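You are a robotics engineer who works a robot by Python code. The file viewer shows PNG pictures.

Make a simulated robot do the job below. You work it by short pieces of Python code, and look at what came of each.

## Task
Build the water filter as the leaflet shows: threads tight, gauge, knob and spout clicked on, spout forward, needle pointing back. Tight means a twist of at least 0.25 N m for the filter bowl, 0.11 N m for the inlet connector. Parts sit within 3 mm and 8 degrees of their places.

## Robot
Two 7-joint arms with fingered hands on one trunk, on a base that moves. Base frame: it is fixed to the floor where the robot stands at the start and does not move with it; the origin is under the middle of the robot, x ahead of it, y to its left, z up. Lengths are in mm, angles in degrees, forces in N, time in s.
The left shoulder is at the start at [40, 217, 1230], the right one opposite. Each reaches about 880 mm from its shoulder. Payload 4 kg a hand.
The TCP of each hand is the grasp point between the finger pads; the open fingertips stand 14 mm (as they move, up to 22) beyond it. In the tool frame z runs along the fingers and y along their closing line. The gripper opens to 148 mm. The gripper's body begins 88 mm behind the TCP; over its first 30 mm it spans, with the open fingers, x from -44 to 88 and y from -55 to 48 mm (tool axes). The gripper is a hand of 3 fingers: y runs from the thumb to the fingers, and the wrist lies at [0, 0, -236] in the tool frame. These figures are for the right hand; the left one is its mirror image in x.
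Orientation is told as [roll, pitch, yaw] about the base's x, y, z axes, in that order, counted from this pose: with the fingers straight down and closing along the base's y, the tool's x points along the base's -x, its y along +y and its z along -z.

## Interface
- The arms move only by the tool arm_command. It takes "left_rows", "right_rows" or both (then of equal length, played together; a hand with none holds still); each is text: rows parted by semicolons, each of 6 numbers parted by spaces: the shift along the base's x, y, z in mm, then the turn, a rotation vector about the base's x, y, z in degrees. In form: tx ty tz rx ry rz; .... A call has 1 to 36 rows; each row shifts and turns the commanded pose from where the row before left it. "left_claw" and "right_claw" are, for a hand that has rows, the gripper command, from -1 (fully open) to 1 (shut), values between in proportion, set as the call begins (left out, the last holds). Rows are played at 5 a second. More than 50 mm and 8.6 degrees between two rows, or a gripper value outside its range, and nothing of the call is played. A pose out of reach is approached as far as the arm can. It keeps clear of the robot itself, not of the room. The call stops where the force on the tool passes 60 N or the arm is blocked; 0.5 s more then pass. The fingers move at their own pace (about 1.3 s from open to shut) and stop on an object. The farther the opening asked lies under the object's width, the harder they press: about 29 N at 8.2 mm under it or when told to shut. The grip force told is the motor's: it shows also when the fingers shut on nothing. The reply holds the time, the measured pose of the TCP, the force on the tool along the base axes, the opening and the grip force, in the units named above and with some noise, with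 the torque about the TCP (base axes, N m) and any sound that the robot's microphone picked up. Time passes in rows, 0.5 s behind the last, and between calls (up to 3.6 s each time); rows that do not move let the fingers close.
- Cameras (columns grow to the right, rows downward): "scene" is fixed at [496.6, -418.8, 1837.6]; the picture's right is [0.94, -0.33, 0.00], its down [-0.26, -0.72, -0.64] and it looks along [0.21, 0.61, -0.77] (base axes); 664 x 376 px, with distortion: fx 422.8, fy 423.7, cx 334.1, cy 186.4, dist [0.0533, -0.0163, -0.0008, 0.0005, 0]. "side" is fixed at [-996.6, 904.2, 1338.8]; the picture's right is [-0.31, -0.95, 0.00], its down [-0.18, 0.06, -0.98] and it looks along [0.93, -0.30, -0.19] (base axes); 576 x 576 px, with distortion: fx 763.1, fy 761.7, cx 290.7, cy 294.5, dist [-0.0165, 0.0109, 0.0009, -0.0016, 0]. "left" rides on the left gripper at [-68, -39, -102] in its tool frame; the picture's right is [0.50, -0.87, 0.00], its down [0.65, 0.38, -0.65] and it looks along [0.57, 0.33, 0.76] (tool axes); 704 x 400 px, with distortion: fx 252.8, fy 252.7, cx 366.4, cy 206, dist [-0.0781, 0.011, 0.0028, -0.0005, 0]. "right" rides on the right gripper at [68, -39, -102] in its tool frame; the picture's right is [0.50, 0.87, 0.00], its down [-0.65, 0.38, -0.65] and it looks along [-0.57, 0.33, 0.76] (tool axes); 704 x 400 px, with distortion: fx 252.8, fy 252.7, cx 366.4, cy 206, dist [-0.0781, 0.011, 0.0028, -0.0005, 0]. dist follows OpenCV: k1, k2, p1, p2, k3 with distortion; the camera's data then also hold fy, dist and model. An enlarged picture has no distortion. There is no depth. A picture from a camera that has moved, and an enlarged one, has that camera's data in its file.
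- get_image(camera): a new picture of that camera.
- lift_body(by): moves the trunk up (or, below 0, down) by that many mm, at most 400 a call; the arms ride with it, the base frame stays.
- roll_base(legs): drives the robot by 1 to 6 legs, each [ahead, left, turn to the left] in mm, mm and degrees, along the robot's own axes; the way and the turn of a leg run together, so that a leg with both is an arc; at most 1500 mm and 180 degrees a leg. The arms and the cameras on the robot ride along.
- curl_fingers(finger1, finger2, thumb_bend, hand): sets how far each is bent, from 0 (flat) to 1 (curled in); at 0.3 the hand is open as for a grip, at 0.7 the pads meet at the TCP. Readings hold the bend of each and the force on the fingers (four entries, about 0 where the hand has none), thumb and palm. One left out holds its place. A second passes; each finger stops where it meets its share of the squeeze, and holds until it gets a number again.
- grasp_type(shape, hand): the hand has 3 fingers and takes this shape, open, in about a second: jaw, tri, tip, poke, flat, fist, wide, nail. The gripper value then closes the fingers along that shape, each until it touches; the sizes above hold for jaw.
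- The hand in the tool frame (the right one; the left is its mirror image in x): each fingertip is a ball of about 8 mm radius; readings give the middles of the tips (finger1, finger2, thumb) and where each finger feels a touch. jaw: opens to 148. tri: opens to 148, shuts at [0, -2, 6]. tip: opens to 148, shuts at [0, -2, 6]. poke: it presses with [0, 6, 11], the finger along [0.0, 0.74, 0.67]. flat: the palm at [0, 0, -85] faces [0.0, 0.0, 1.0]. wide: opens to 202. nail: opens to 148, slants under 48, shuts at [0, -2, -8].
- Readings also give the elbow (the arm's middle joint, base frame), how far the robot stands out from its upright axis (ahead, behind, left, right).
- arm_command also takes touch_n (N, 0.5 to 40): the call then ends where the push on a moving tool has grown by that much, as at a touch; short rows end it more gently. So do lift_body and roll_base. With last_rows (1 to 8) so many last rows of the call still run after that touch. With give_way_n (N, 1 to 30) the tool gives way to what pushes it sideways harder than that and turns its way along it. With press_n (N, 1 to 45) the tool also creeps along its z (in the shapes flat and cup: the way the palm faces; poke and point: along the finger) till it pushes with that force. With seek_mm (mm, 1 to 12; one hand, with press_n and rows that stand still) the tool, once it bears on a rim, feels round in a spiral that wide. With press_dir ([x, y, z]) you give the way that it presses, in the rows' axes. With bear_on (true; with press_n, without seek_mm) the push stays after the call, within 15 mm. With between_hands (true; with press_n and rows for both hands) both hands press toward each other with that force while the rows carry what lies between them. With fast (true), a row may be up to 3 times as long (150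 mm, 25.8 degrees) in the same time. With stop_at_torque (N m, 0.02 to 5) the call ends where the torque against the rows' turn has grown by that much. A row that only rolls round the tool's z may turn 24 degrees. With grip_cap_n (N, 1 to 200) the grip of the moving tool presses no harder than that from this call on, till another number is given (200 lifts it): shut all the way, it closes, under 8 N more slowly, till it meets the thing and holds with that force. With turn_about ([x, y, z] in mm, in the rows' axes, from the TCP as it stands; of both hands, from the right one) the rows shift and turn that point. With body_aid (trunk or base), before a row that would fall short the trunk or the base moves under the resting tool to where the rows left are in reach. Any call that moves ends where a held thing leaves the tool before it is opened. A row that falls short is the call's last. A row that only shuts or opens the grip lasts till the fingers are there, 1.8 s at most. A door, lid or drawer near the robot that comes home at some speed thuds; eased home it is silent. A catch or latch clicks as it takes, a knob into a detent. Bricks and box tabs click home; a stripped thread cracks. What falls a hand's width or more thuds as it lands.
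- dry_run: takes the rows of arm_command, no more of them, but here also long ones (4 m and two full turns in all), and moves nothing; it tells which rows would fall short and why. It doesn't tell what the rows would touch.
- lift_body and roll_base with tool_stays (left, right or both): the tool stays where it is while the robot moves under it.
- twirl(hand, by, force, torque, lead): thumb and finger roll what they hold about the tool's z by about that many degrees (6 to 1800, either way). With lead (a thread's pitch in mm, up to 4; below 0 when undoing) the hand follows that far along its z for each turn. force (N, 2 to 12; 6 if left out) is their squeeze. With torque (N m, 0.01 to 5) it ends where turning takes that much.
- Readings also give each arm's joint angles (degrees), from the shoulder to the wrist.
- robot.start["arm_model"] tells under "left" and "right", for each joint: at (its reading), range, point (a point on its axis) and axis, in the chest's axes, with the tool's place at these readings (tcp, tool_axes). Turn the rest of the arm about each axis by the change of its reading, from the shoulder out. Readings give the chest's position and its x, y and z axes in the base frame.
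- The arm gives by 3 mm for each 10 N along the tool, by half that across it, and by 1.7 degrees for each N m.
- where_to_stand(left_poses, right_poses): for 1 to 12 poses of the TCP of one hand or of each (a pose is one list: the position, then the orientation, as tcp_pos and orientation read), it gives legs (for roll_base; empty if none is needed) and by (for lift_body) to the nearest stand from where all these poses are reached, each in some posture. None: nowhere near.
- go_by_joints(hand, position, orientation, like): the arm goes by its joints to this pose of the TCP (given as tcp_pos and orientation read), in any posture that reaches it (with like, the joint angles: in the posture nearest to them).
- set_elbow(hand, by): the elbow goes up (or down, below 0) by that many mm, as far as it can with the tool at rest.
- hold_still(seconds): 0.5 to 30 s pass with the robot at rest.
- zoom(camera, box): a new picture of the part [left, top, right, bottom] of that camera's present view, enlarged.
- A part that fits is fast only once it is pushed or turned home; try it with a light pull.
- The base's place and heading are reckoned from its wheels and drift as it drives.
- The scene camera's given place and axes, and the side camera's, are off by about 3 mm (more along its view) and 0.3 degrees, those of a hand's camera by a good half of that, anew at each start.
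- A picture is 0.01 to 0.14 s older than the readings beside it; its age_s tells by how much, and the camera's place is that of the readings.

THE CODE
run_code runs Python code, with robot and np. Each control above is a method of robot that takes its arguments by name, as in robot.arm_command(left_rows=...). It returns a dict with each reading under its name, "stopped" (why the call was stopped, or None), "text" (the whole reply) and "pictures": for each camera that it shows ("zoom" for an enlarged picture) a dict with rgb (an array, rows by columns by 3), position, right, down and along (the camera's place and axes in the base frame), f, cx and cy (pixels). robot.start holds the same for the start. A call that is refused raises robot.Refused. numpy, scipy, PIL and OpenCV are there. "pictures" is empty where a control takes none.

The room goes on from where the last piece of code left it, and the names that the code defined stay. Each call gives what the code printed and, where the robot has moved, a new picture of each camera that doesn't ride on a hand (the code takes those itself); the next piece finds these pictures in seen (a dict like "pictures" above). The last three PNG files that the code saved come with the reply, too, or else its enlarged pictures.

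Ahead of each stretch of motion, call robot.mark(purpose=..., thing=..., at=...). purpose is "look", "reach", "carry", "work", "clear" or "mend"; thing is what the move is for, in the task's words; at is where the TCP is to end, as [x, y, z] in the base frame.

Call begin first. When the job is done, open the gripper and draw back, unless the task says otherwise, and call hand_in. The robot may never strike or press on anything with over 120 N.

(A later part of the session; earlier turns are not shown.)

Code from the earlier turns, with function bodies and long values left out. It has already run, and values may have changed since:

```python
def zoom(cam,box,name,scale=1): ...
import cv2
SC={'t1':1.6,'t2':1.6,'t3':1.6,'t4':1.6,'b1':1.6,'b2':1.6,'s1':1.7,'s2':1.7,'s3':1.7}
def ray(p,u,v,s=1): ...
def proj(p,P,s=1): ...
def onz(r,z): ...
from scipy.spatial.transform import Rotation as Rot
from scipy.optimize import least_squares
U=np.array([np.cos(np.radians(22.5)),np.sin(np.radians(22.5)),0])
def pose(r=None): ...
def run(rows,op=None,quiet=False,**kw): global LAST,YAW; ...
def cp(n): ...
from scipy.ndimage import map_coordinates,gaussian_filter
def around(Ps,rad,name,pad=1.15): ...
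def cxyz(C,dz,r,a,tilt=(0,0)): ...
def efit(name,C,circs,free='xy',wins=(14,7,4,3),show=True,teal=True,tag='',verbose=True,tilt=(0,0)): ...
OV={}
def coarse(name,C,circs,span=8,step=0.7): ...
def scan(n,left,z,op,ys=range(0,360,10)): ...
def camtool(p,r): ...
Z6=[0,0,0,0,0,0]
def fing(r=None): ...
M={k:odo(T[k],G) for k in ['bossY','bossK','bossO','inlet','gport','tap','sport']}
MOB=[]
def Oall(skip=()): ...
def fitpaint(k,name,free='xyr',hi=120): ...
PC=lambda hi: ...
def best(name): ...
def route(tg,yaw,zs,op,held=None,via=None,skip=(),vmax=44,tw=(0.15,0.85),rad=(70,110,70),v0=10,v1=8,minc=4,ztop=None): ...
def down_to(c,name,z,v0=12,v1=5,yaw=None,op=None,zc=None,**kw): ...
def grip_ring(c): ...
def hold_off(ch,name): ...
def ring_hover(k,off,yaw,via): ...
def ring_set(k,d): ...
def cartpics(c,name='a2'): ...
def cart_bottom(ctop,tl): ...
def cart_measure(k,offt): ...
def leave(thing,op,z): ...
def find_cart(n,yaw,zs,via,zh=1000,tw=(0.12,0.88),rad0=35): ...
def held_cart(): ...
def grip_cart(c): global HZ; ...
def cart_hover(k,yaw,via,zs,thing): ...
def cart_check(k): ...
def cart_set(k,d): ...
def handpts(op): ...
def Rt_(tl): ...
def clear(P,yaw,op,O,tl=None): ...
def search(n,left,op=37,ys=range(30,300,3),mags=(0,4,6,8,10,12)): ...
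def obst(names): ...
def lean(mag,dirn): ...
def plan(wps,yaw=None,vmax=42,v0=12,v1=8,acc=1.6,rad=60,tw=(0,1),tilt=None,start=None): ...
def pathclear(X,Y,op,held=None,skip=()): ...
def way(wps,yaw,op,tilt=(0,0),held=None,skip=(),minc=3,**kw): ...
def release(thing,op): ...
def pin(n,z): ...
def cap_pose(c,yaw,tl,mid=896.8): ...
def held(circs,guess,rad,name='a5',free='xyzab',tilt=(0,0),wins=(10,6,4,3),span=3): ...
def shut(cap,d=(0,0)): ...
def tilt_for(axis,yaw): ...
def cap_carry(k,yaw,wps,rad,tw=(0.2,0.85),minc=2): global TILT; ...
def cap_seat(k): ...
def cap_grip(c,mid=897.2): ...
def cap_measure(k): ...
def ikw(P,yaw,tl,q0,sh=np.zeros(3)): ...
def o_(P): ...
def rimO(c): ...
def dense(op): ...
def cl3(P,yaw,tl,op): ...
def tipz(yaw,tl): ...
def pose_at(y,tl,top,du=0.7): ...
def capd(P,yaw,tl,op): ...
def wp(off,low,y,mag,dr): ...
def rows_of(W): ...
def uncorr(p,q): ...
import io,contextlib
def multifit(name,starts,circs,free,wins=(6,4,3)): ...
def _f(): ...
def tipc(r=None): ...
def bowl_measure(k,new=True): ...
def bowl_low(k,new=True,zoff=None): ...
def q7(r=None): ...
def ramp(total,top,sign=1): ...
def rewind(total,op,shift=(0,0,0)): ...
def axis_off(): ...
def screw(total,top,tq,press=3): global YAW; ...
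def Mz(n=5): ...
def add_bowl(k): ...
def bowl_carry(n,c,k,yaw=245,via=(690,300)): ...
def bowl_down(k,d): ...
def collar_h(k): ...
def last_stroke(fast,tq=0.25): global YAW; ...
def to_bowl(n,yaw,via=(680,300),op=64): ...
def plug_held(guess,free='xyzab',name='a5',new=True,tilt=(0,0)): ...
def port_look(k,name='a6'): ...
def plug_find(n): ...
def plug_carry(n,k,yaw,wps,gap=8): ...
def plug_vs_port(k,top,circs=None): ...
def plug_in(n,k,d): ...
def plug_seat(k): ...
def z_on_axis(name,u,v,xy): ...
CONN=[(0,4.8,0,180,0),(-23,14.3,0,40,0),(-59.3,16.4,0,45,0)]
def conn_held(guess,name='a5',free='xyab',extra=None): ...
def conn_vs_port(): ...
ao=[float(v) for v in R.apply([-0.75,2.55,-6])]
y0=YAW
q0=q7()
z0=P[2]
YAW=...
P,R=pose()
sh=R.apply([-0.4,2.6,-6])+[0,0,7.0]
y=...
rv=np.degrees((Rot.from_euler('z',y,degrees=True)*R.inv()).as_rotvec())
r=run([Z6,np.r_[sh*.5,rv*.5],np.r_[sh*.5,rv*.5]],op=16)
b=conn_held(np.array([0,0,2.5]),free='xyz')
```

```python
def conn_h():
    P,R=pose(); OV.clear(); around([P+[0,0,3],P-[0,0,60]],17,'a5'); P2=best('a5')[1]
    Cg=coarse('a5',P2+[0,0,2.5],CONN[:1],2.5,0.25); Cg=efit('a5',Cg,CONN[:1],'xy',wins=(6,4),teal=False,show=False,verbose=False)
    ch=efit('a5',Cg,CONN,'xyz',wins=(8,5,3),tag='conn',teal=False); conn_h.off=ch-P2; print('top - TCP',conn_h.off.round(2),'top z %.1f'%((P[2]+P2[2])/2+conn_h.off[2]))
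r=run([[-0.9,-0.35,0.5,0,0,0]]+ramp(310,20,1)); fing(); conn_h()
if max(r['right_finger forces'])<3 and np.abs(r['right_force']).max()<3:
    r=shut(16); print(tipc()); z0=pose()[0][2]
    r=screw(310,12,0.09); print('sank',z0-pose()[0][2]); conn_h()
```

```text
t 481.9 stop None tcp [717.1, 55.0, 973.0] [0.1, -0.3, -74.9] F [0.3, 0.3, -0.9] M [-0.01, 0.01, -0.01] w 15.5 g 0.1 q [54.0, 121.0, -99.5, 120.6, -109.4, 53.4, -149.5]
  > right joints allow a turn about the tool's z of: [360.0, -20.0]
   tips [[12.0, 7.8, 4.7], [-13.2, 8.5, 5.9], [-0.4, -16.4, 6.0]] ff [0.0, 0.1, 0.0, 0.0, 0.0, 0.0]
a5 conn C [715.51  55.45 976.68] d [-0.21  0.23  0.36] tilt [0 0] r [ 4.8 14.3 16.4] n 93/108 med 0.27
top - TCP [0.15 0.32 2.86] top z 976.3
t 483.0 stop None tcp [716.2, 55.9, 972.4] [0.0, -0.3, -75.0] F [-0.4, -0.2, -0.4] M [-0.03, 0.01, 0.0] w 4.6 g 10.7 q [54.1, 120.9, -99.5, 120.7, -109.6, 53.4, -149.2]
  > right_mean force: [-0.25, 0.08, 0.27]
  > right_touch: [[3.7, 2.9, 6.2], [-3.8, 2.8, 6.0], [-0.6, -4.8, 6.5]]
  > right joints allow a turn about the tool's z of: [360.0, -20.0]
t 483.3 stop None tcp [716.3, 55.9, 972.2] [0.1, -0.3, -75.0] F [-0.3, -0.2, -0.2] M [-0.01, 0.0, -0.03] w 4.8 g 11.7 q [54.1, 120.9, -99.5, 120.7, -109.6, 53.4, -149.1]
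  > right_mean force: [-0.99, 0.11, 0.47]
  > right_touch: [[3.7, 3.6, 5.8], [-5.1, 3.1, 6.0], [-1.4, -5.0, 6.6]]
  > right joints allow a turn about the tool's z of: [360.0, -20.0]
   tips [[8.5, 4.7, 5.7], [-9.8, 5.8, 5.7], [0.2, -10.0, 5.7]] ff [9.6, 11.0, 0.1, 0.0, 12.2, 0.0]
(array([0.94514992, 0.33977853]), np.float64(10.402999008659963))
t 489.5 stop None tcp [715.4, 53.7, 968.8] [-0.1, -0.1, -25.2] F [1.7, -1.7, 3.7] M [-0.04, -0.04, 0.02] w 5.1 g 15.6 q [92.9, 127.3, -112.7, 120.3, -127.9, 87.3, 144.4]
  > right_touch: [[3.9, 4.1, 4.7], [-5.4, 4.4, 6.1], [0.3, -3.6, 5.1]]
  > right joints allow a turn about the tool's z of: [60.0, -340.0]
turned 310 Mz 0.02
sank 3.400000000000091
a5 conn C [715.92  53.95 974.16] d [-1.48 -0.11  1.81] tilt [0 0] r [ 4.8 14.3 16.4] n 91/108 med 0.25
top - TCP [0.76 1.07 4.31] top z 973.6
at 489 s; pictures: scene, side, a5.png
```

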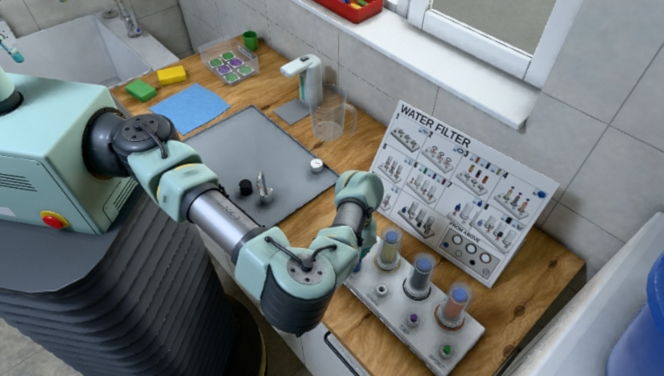

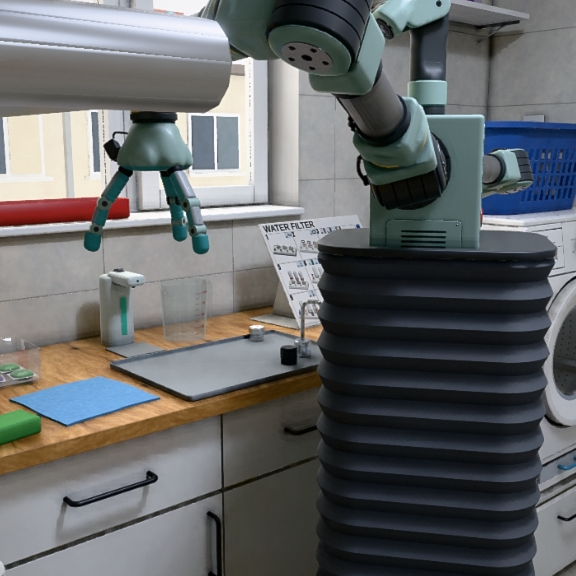

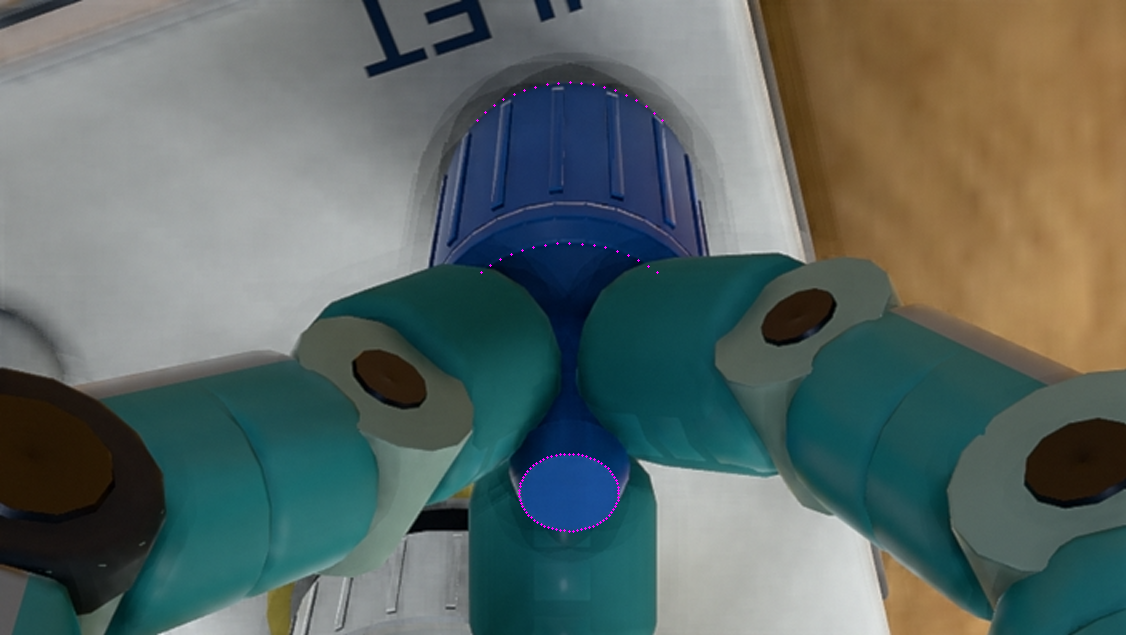

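```python
def conn_rewind(total):
    o=(np.array(axis_off())[:2]+conn_h.off[:2])/2-0.4*U[:2]; print('shift',o)
    r=run([Z6,[o[0],o[1],conn_h.off[2]-2.0,0,0,0]]+ramp(total,22,1),op=16); fing(); return r
conn_rewind(310); r=run([Z6,Z6],op=0,grip_cap_n=18); fing(); print(tipc()); z0=pose()[0][2]
r=screw(280,8.3,0.09); print('sank',z0-pose()[0][2]); conn_h()
```

```text
shift [0.64164993 0.93311161]
t 494.3 stop None tcp [715.5, 57.5, 970.4] [-0.1, -0.3, -75.0] F [-0.3, -0.6, -0.8] M [0.0, 0.0, -0.02] w 15.3 g 0.1 q [40.6, 119.9, -94.0, 120.5, -104.1, 43.3, -145.8]
  > right joints allow a turn about the tool's z of: [360.0, -30.0]
   tips [[12.6, 7.8, 6.3], [-14.0, 8.0, 5.8], [0.4, -15.6, 6.3]] ff [0.0, 0.0, 0.0, 0.0, 0.0, 0.0]
t 495.4 stop None tcp [715.5, 55.9, 969.9] [-0.1, -0.3, -75.1] F [-0.2, 1.1, 0.1] M [0.0, 0.0, -0.01] w 5.8 g 12.7 q [40.7, 119.9, -94.0, 120.4, -104.2, 43.3, -145.6]
  > right_mean force: [0.25, -0.17, 0.24]
  > right_touch: [[5.2, 2.2, 6.0], [-4.3, 2.5, 6.4], [0.2, -5.0, 7.0]]
  > right joints allow a turn about the tool's z of: [360.0, -30.0]
   tips [[9.5, 4.6, 6.5], [-10.0, 4.7, 6.2], [-0.4, -11.4, 6.0]] ff [11.3, 11.5, 0.1, 0.1, 11.4, 0.0]
(array([ 0.27596888, -0.41393176]), np.float64(10.986768369368201))
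t 503.3 stop None tcp [716.5, 56.2, 967.2] [0.1, 0.1, 5.0] F [1.6, -0.8, 1.3] M [0.0, 0.0, 0.0] w 7.2 g 18.0 q [72.4, 122.8, -107.1, 120.2, -116.7, 67.7, 124.2]
  > right_touch: [[5.6, 1.6, 4.7], [-4.4, 2.8, 6.0], [0.3, -6.8, 5.3]]
  > right joints allow a turn about the tool's z of: [90.0, -310.0]
turned 280 Mz 0.0
sank 2.699999999999932
a5 conn C [715.95  54.49 973.75] d [-1.35 -0.92  2.  ] tilt [0 0] r [ 4.8 14.3 16.4] n 89/108 med 0.25
top - TCP [ 0.36 -0.14  4.5 ] top z 972.7
at 503 s; pictures: scene, side, a5.png
```

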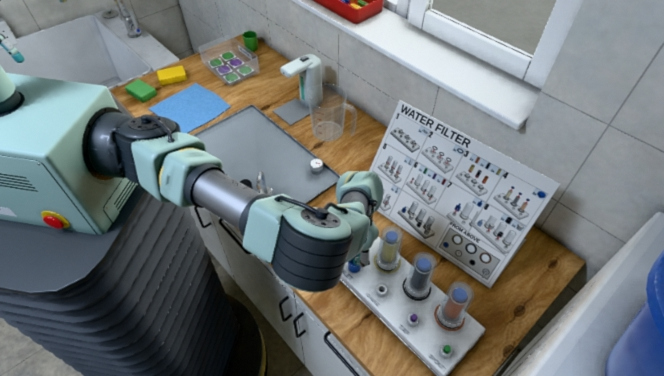

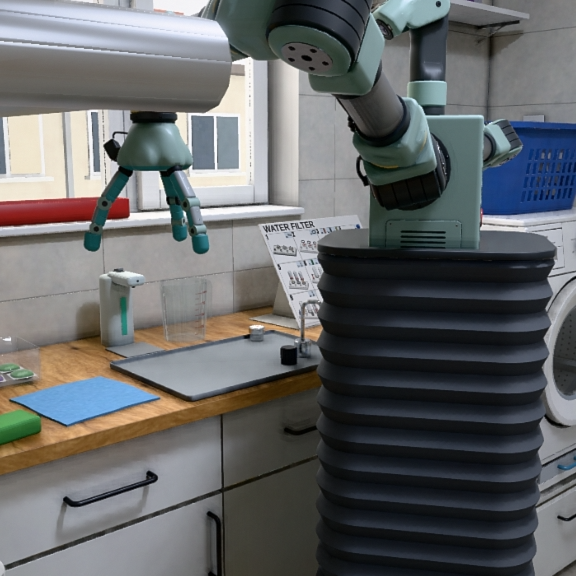

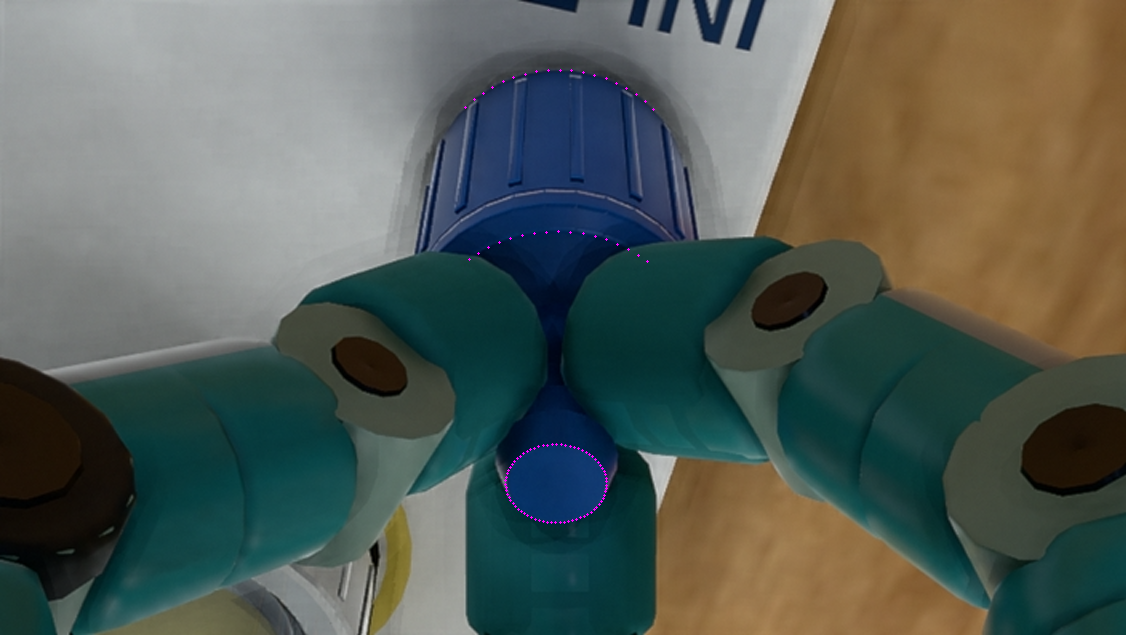

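```python
conn_rewind(280); r=run([Z6,Z6],op=0,grip_cap_n=20); fing(); print(tipc()); z0=pose()[0][2]
rows=[[0,0,0,0,0,-a] for a in [6]+[11]*12+[8]]; rows+=[[0,0,0,0,0,-4.5]]*(36-len(rows))
y0=YAW; q0=q7(); r=run(rows,press_n=3,stop_at_torque=0.1,turn_about=axis_off())
if r['stopped']:
    est=y0-(q7()-q0); YAW=est+((r['right_orientation'][2]-est+180)%360-180)
print('turned %.0f'%(y0-YAW),'Mz',r['right_torque'][2],'sank',z0-pose()[0][2]); fing(); conn_h()
```

```text
shift [-0.14833999 -0.08506177]
t 507.9 stop None tcp [714.7, 55.8, 968.2] [0.0, -0.3, -74.8] F [-0.3, -0.2, 0.0] M [-0.01, 0.02, 0.02] w 15.3 g 0.0 q [30.2, 119.8, -89.9, 120.6, -100.6, 35.1, -142.7]
  > right joints allow a turn about the tool's z of: [360.0, -30.0]
   tips [[13.1, 7.6, 4.8], [-12.7, 8.0, 6.4], [0.1, -15.8, 6.4]] ff [0.0, 0.0, 0.0, 0.2, 0.0, 0.0]
t 509.0 stop None tcp [716.1, 55.1, 968.1] [0.0, -0.2, -75.0] F [0.0, -0.6, 0.3] M [0.01, 0.04, -0.04] w 7.9 g 14.2 q [30.2, 119.7, -89.9, 120.6, -100.7, 35.1, -142.5]
  > right_mean force: [0.07, -0.47, 0.53]
  > right_touch: [[4.5, 3.6, 5.1], [-4.6, 3.9, 4.7], [-1.2, -4.2, 5.0]]
  > right joints allow a turn about the tool's z of: [360.0, -30.0]
   tips [[10.7, 5.7, 5.3], [-10.0, 5.4, 5.0], [0.4, -8.7, 4.6]] ff [12.1, 12.4, 0.1, 0.0, 11.8, 0.0]
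(array([-0.39877453,  2.1845571 ]), np.float64(10.884557172616676))
t 514.5 stop stopped in row 24 (right hand): the torque grew by the amount asked; the commanded pose is now the measured one tcp [719.3, 56.4, 965.4] [0.6, 0.2, 99.1] F [-0.6, -1.3, 0.1] M [-0.01, 0.01, 0.05] w 8.4 g 20.0 q [48.3, 119.4, -97.2, 119.3, -106.2, 49.4, 37.3]
  > right_touch: [[6.1, 3.8, 4.7], [-3.9, 4.1, 4.5], [-0.5, -3.2, 3.8]]
  > right joints allow a turn about the tool's z of: [180.0, -210.0]
  > stopped in row 24 (right hand): the torque grew by the amount asked; the commanded pose is now the measured one
turned 186 Mz 0.05 sank 2.7000000000000455
   tips [[9.5, 5.0, 4.7], [-8.1, 6.0, 4.5], [0.2, -8.3, 4.1]] ff [22.3, 20.0, 0.0, 0.0, 14.5, 0.0]
a5 conn C [716.85  56.11 972.13] d [ 1.32 -1.52  2.46] tilt [0 0] r [ 4.8 14.3 16.4] n 89/108 med 0.24
top - TCP [-2.   -1.11  4.96] top z 971.2
at 514 s; pictures: scene, side, a5.png
```

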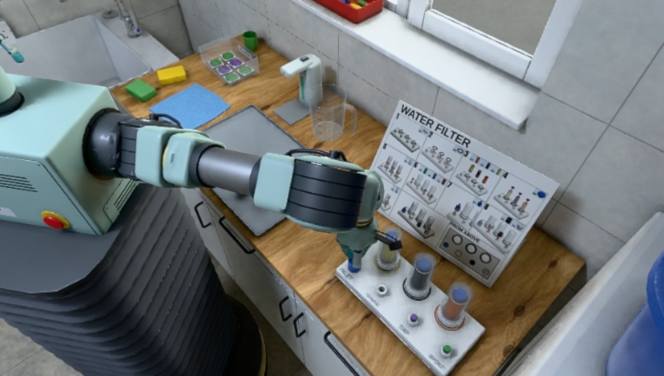

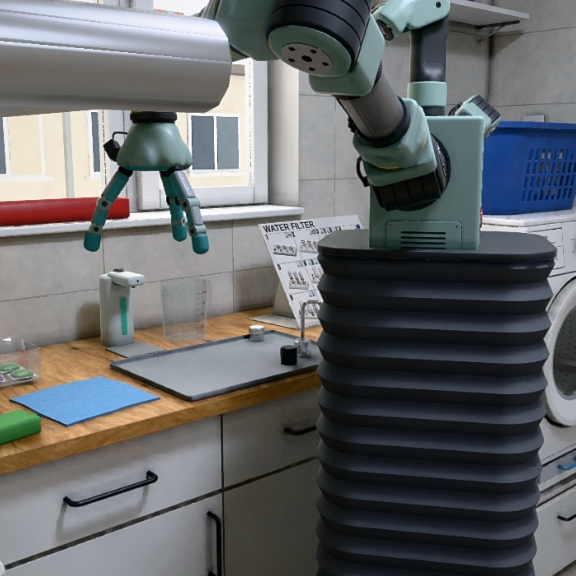

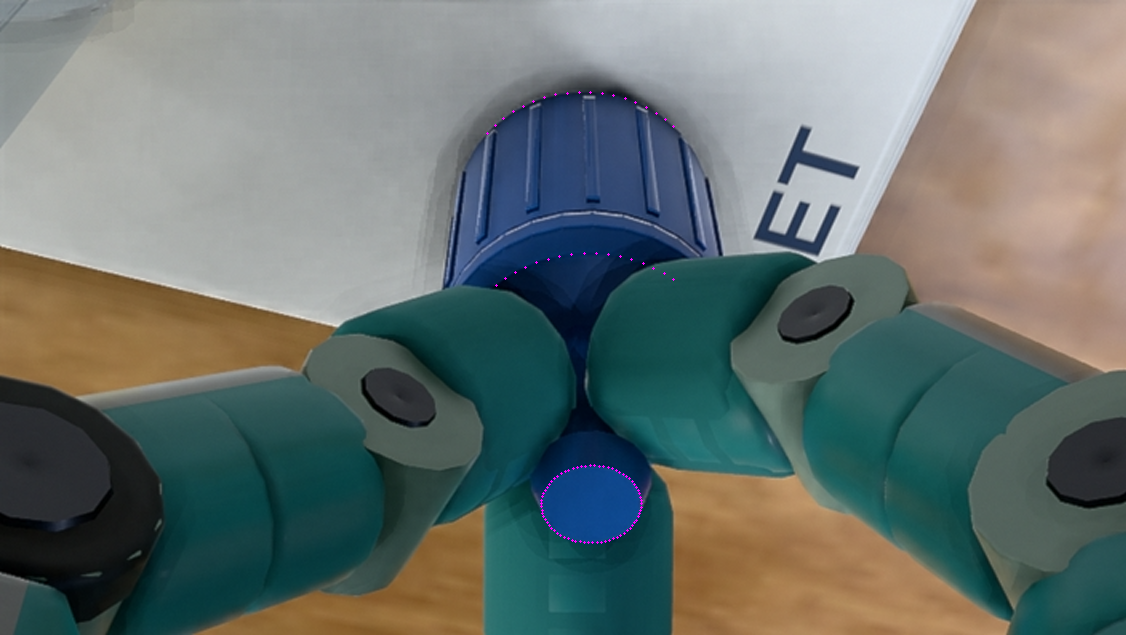

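```python
y0=YAW; r=run([[0,0,0,0,0,-1.2]]*8,stop_at_torque=0.14,turn_about=axis_off()); fing(); print(y0-YAW); conn_h()
```

```text
t 517.4 stop None tcp [718.3, 55.1, 966.4] [0.4, 0.2, 89.9] F [2.3, -0.8, 0.3] M [-0.03, 0.02, 0.14] w 8.3 g 20.5 q [49.3, 119.7, -97.8, 119.5, -106.5, 49.8, 46.2]
  > right_touch: [[5.1, 4.7, 5.3], [-3.5, 4.2, 4.5], [0.9, -4.1, 4.5]]
  > right joints allow a turn about the tool's z of: [170.0, -220.0]
   tips [[9.5, 5.0, 4.7], [-8.1, 6.0, 4.5], [-0.5, -8.5, 4.6]] ff [22.9, 19.8, 0.0, 0.0, 15.8, 0.0]
9.199999999999989
a5 conn C [716.49  55.38 971.24] d [ 1.16 -1.91  2.7 ] tilt [0 0] r [ 4.8 14.3 16.4] n 87/108 med 0.25
top - TCP [-2.32 -0.93  5.2 ] top z 971.4
at 517 s; pictures: scene, side, a5.png
```

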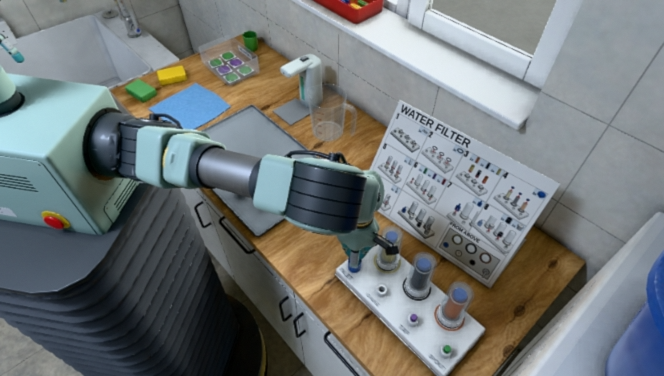

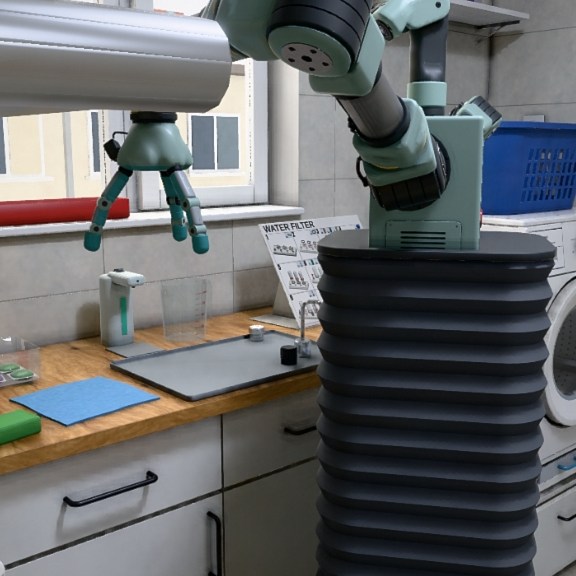

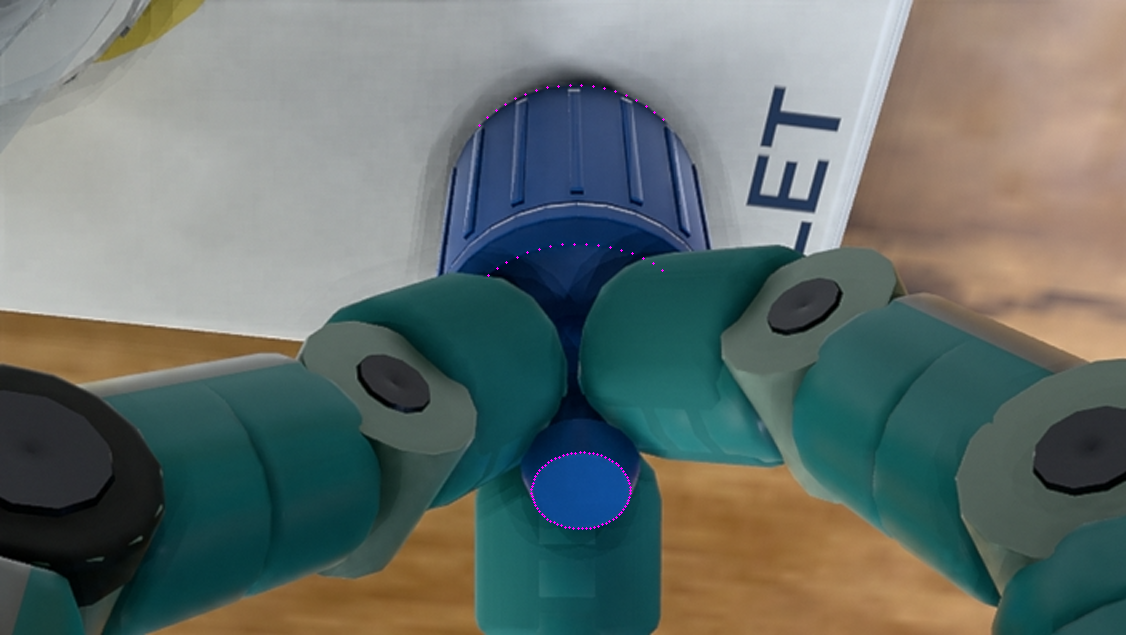

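```python
y0=YAW; r=run([[0,0,0,0,0,-1.1]]*4,stop_at_torque=0.08,turn_about=axis_off()); fing(); print(y0-YAW); conn_h()
print([robot.get_image(camera='scene')['text'][:80]])
```

```text
t 518.6 stop None tcp [718.3, 55.1, 966.4] [0.8, 0.3, 85.2] F [1.5, -2.4, 1.1] M [-0.01, -0.04, 0.18] w 8.3 g 20.3 q [49.6, 119.5, -97.7, 119.3, -106.4, 50.5, 50.4]
  > right_touch: [[5.8, 3.7, 4.5], [-4.7, 4.0, 4.6], [0.8, -3.1, 4.6]]
  > right joints allow a turn about the tool's z of: [170.0, -230.0]
   tips [[9.5, 5.0, 4.7], [-8.1, 6.0, 4.5], [-0.5, -8.5, 4.6]] ff [23.8, 19.6, 0.0, 0.1, 16.0, 0.0]
4.700000000000017
a5 conn C [717.1   55.74 972.14] d [ 0.87 -1.71  2.35] tilt [0 0] r [ 4.8 14.3 16.4] n 85/108 med 0.24
top - TCP [-1.96 -0.74  4.85] top z 971.7
['taken']
at 519 s; pictures: scene, side, a5.png
```

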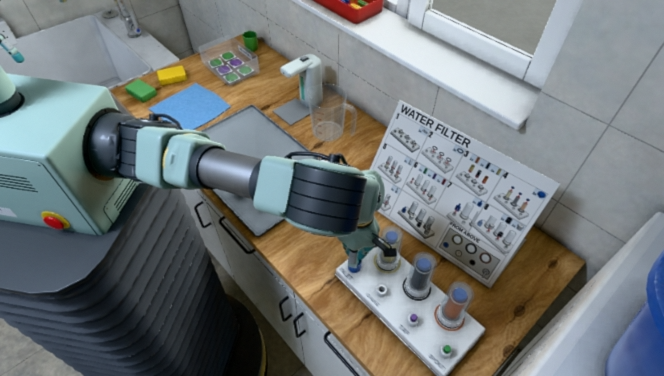

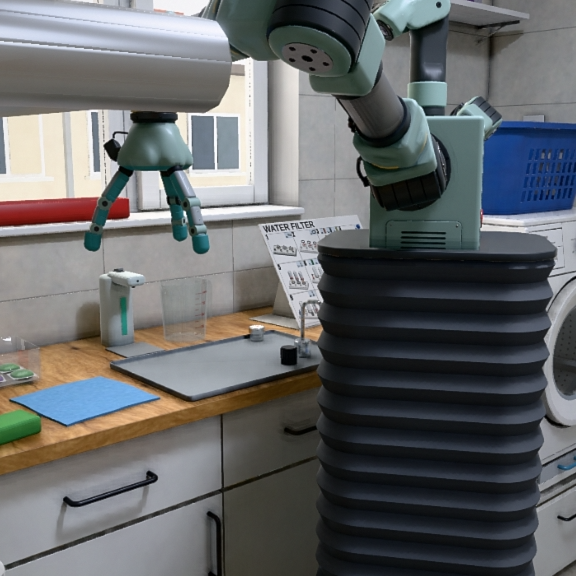

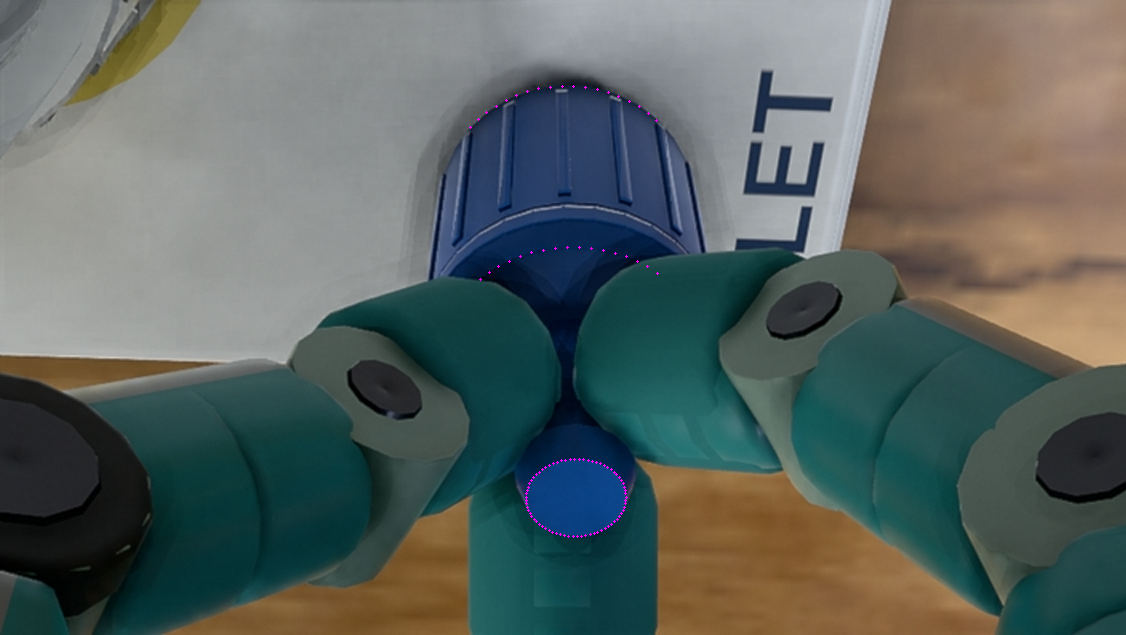

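```python
P=pose()[0]; robot.mark(purpose='clear',thing='inlet connector',at=[float(P[0]-25),float(P[1]+20),1020.0])
r=run([Z6,[-1.8,-0.6,2,-0.4,-0.4,0],[-0.3,0,8,0,0,0],[0,0,14,0,0,0],[-6,4,16,0,0,0],[-14,16,14,0,0,0]],op=15)
MOB.extend([(*M['inlet'][:2],17,948.5,'connM'),(*M['inlet'][:2],6,971.5,'connM')])
for k,zs in (('gport',945),('tap',943),('sport',945)):
    O=[o for o in Oall() if o[4] not in(k,'plugP','plugG')]
    for op in (36,46): print(k,op,' '.join('%d:%.0f%s'%(y,*[(a,b[-1]) for a,b in [clear(np.r_[M[k][:2],zs],y,op,O,(0,0))]][0]) for y in list(range(-25,10,5))+list(range(40,120,5))))
zoom('scene',[300,152,336,178],'b1',1.3)
```

```text
t 520.8 stop None tcp [698.4, 75.8, 1021.4] [0.0, 0.5, 84.9] F [-0.4, -0.4, 0.0] M [0.02, -0.01, 0.0] w 15.4 g 0.1 q [48.1, 125.7, -88.2, 128.1, -107.0, 58.4, 52.3]
  > right joints allow a turn about the tool's z of: [170.0, -230.0]
gport 36 -25:3K -20:6K -15:9K -10:13K -5:12Y 0:8Y 5:5Y 40:1Y 45:4Y 50:7Y 55:7K 60:4K 65:1K 70:-1K 75:-2K 80:-2K 85:-1K 90:0K 95:3K 100:6K 105:9K 110:12K 115:7K
gport 46 -25:0K -20:4K -15:8K -10:12K -5:11Y 0:7Y 5:3Y 40:-1Y 45:2Y 50:6Y 55:6K 60:2K 65:-1K 70:-3K 75:-5K 80:-5K 85:-4K 90:-2K 95:0K 100:4K 105:8K 110:12K 115:7K
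tap 36 -25:2O -20:5O -15:9O -10:13O -5:12K 0:8K 5:5K 40:1K 45:4K 50:7K 55:8O 60:4O 65:1O 70:-1O 75:-2O 80:-2O 85:-2O 90:-0O 95:2O 100:5O 105:9O 110:11O 115:6O
tap 46 -25:-0O -20:3O -15:7O -10:12O -5:11K 0:7K 5:3K 40:-1K 45:2K 50:6K 55:6O 60:2O 65:-1O 70:-4O 75:-5O 80:-5O 85:-5O 90:-3O 95:-0O 100:3O 105:7O 110:11O 115:6O
sport 36 -25:14O -20:15O -15:17O -10:13O -5:9O 0:5O 5:2O 40:-0O 45:3O 50:7O 55:11O 60:15O 65:16O 70:15O 75:14O 80:13O 85:13O 90:13O 95:14O 100:15O 105:17O 110:13O 115:9O
sport 46 -25:14O -20:15O -15:17O -10:12O -5:8O 0:3O 5:-0O 40:-2O 45:1O 50:5O 55:10O 60:14O 65:16O 70:15O 75:14O 80:13O 85:13O 90:13O 95:14O 100:15O 105:17O 110:12O 115:8O
at 521 s; pictures: scene, side, b1.png
```

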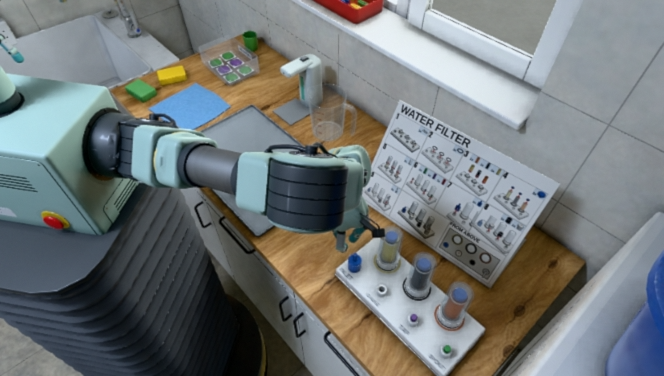

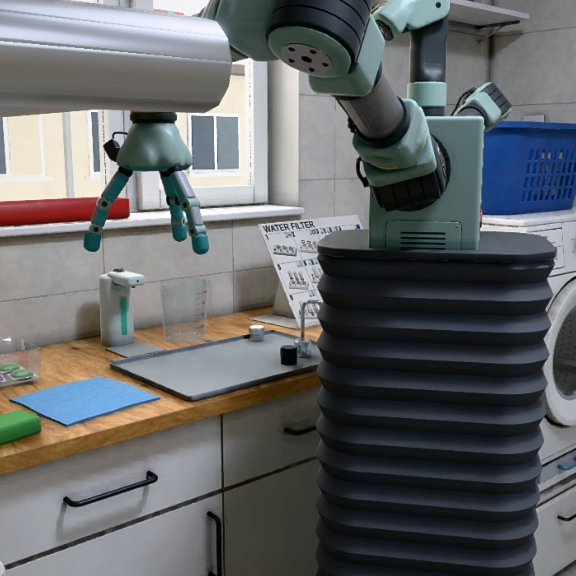

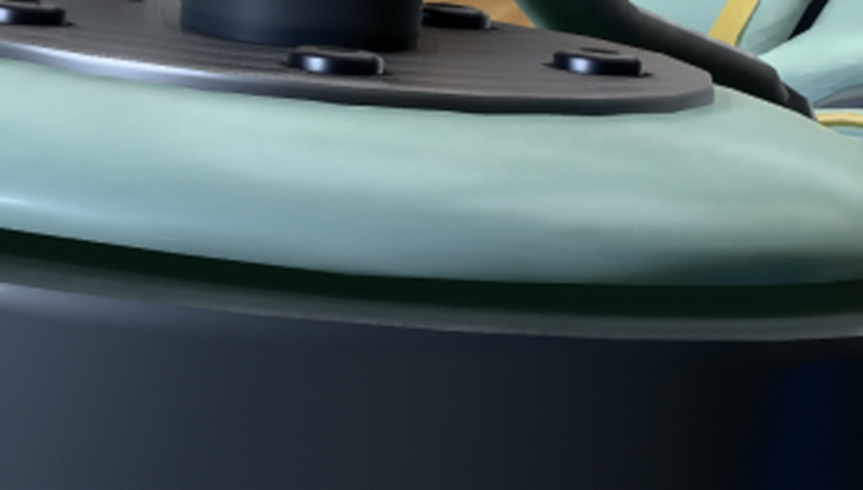

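```python
B=pin('gauge',952)+[1,0,0]
rows=way([[700,200,1030],[B[0]-3,B[1]-15,1010],[B[0],B[1],980],B],49,lambda i:min(54,15+25*i),rad=40,v0=16,tw=(0.15,0.85))
if rows is not None:
    robot.mark(purpose='reach',thing='gauge',at=[float(B[0]),float(B[1]),917.0])
    r=run(rows,op=54); OV.clear(); around([pin('gauge',918),pin('gauge',884)],22,'a2'); print(best('a2'))
```

```text
clear: hand (20.5, 'gauge', 12) held (999, '', 0) rows 13
t 523.9 stop None tcp [734.5, 414.8, 951.6] [-0.3, 0.2, 49.1] F [-0.1, 0.3, -0.1] M [-0.02, 0.01, 0.0] w 52.4 g 0.0 q [50.8, 67.1, -62.5, 104.8, -138.3, 102.4, 103.4]
  > right joints allow a turn about the tool's z of: [90.0, -290.0]
(array([734.82525904, 414.88894434, 952.18144474]), array([735.15051809, 414.97788867, 952.76288948]))
at 524 s; pictures: scene, side, a2.png
```

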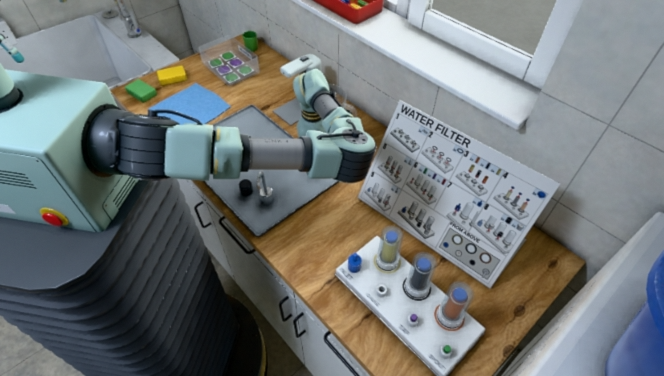

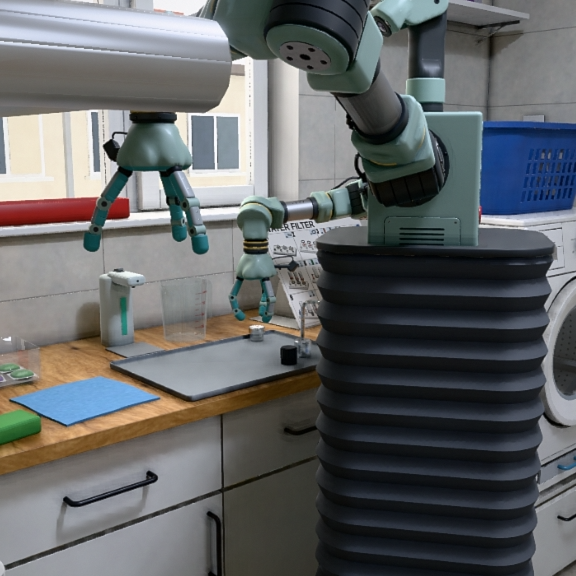

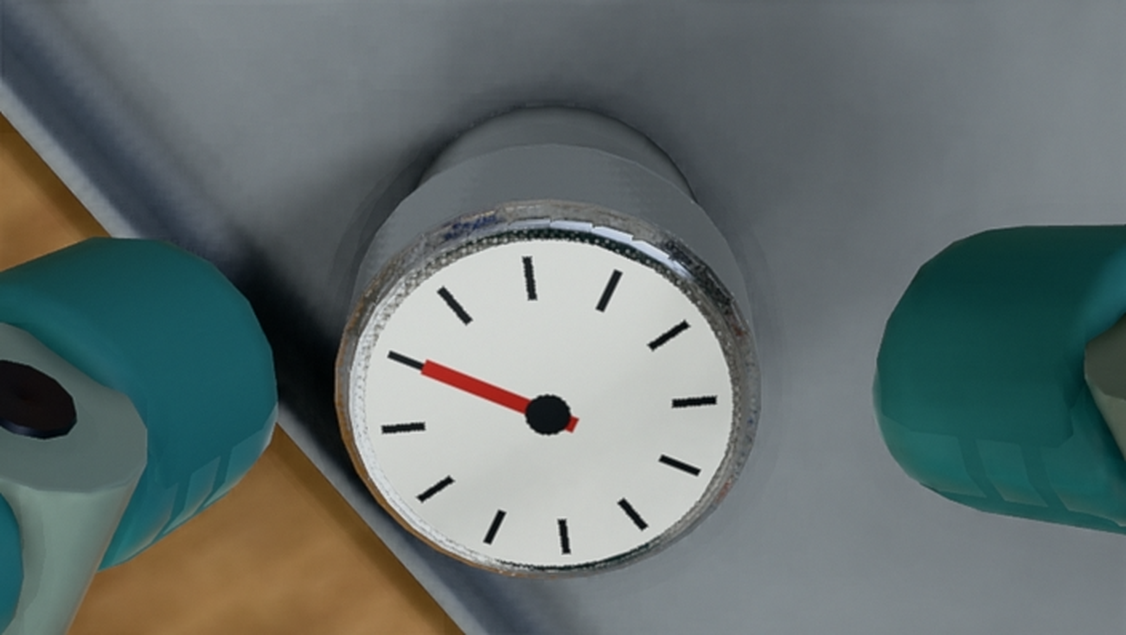

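```python
def dial(name,z,guess):
    p=cp(name); im=np.asarray(p['rgb']).astype(float); Hh,W=im.shape[:2]
    vv,uu=np.mgrid[0:Hh,0:W]; 
    # rectify the dial plane
    g=np.arange(-19,19,0.05); X,Y=np.meshgrid(g,g); pts=np.stack([guess[0]+X.ravel(),guess[1]+Y.ravel(),np.full(X.size,z)],1); uv=proj(p,pts)
    I=np.stack([map_coordinates(im[...,k],[uv[:,1],uv[:,0]],order=1).reshape(X.shape) for k in range(3)],-1)
    red=(I[...,0]>I[...,1]*1.8)&(I[...,0]>70)&(np.hypot(X,Y)<14)
    wl=np.median(I[(np.hypot(X,Y)<9)].sum(1)); dark=(I.sum(2)<wl*0.45)&~red
    n,lab,st,cen=cv2.connectedComponentsWithStats(dark.astype('uint8')); cen=cen*0.05-19
    hub=[i for i in range(1,n) if st[i,4]>2000 and np.hypot(*cen[i])<5][0]; h=cen[hub]
    tk=np.array([cen[i] for i in range(1,n) if 450<st[i,4]<1800 and 11<np.hypot(*(cen[i]-h))<15.5]); 
    s=least_squares(lambda x:np.hypot(tk[:,0]-x[0],tk[:,1]-x[1])-x[2],[*h,13],loss='cauchy',f_scale=0.15).x
    q=np.stack([X[red],Y[red]],1); m=q.mean(0); u_,s_,vt=np.linalg.svd(q-m,full_matrices=False); dv=vt[0]*np.sign(vt[0]@(m-h)); ang=np.degrees(np.arctan2(dv[1],dv[0]))
    ta=np.degrees(np.arctan2(tk[:,1]-s[1],tk[:,0]-s[0])); at=ang+np.median((ta-ang+15)%30-15)
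    print('hub',(h+guess[:2]).round(2),'ticks',len(tk),'centre',(s[:2]+guess[:2]).round(2),'r %.2f'%s[2],'needle %.1f (by ticks %.1f)'%(ang,at)); return np.r_[s[:2]+guess[:2],z],s[2],at
P2=best('a2')[1]; zt=918+(P2[2]-best('a2')[0][2])
g0=onz(ray(cp('a2'),548,414,SC['a2']),zt); print(g0)
c,rt,nd=dial('a2',zt,g0)
OV.clear()
for nm,cc in (('dial edge',[(0,16.3,0,180,0)]),('head low',[(-14,19.7,0,45,0)]),('bottom',[(-34.3,16.2,0,40,0)]),('rim far',[(-1,19.5,95,180,0)])): efit('a2',c,cc,'r',wins=(10,5,3),tag=nm)
```

```text
[737.22076265 414.45040837 918.58144474]
hub [737.27 414.51] ticks 12 centre [737.29 414.5 ] r 13.66 needle -34.7 (by ticks -34.4)
a2 dial edge C [737.29 414.5  918.58] d [0. 0. 0.] tilt [0 0] r [17.18] n 56/72 med 0.49
a2 head low C [737.29 414.5  918.58] d [0. 0. 0.] tilt [0 0] r [20.09] n 18/19 med 0.22
a2 bottom C [737.29 414.5  918.58] d [0. 0. 0.] tilt [0 0] r [15.84] n 16/17 med 0.25
a2 rim far C [737.29 414.5  918.58] d [0. 0. 0.] tilt [0 0] r [18.81] n 26/35 med 0.51
at 524 s; pictures: a2.png
```

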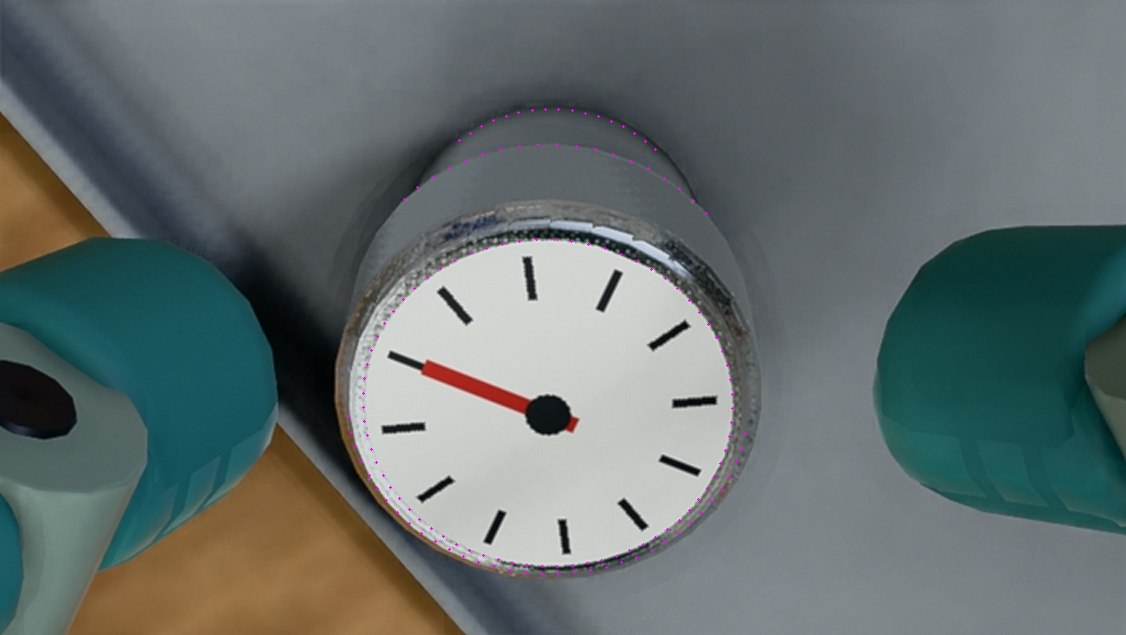

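```python
r=down_to(c,'a2',c[2]-1.0,v0=7,v1=4,yaw=52); r=shut(14); print(tipc())
GAU=[(-14,20.05,0,30,0),(-34.3,15.85,0,35,0)]
def gauge_held(guess,extra=None):
    P,R=pose(); OV.clear(); around([P+R.apply(guess),P+R.apply(guess)-[0,0,34]]+([extra] if extra is not None else []),21,'a5'); P2=best('a5')[1]; g=P2+R.apply(guess)
    for _ in range(2):
        with contextlib.redirect_stdout(io.StringIO()): c,rt,nd=dial('a5',g[2],g)
        cam=np.array(cp('a5')['position']); g=cam+(c-cam)*13.66/rt
    c,rt,nd=dial('a5',g[2],g)
    cb=efit('a5',c,GAU[1:],'xy',wins=(10,6,4,3),tag='bottom'); b=cb-[0,0,34.3]
    held.off=R.inv().apply(c-P2); held.bot=R.inv().apply(b-P2); held.nd=nd-YAW; print('   in hand top',held.off.round(2),'bottom',held.bot.round(2),'needle - yaw %.1f'%held.nd); return c,b,nd
c,b,nd=gauge_held(np.array([0,0,1.0]))
```

```text
t 525.2 stop None tcp [737.8, 414.8, 915.3] [0.2, 0.0, 52.1] F [0.0, 0.3, -0.2] M [-0.03, 0.01, -0.02] w 52.4 g 0.1 q [46.9, 65.5, -62.8, 101.2, -138.1, 96.5, 101.2]
  > right joints allow a turn about the tool's z of: [90.0, -290.0]
t 526.6 stop None tcp [737.7, 414.8, 915.1] [0.2, 0.0, 52.1] F [-0.3, 0.6, -0.6] M [-0.03, 0.0, 0.03] w 33.8 g 8.9 q [46.9, 65.5, -62.8, 101.2, -138.1, 96.5, 101.2]
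  > right_mean force: [0.19, 0.01, 0.26]
  > right_touch: [[19.7, 11.3, 6.6], [-17.1, 11.6, 5.0], [-1.5, -17.5, 6.3]]
  > right joints allow a turn about the tool's z of: [90.0, -290.0]
t 526.9 stop None tcp [737.6, 414.7, 915.1] [0.2, 0.0, 52.1] F [0.3, -0.5, 0.1] M [0.02, 0.0, -0.03] w 33.8 g 9.7 q [46.9, 65.5, -62.8, 101.2, -138.1, 96.5, 101.2]
  > right_mean force: [0.29, -0.33, 0.03]
  > right_touch: [[18.1, 10.4, 5.5], [-16.5, 11.2, 5.3], [-0.9, -17.3, 6.3]]
  > right joints allow a turn about the tool's z of: [90.0, -290.0]
   tips [[22.9, 14.0, 5.3], [-22.2, 12.8, 5.9], [-0.4, -23.5, 5.8]] ff [8.6, 7.9, 0.0, 0.0, 8.8, 0.0]
(array([-0.65781523,  1.83127747]), np.float64(25.353354634781528))
hub [734.31 415.63] ticks 12 centre [734.32 415.64] r 13.66 needle -33.0 (by ticks -32.8)
a5 bottom C [734.29 415.63 917.93] d [-0.04 -0.01  0.  ] tilt [0 0] r [15.85] n 14/15 med 0.31
   in hand top [-1.23  2.78  2.49] bottom [ -1.26   2.68 -31.81] needle - yaw -84.9
at 527 s; pictures: scene, side, a5.png
```

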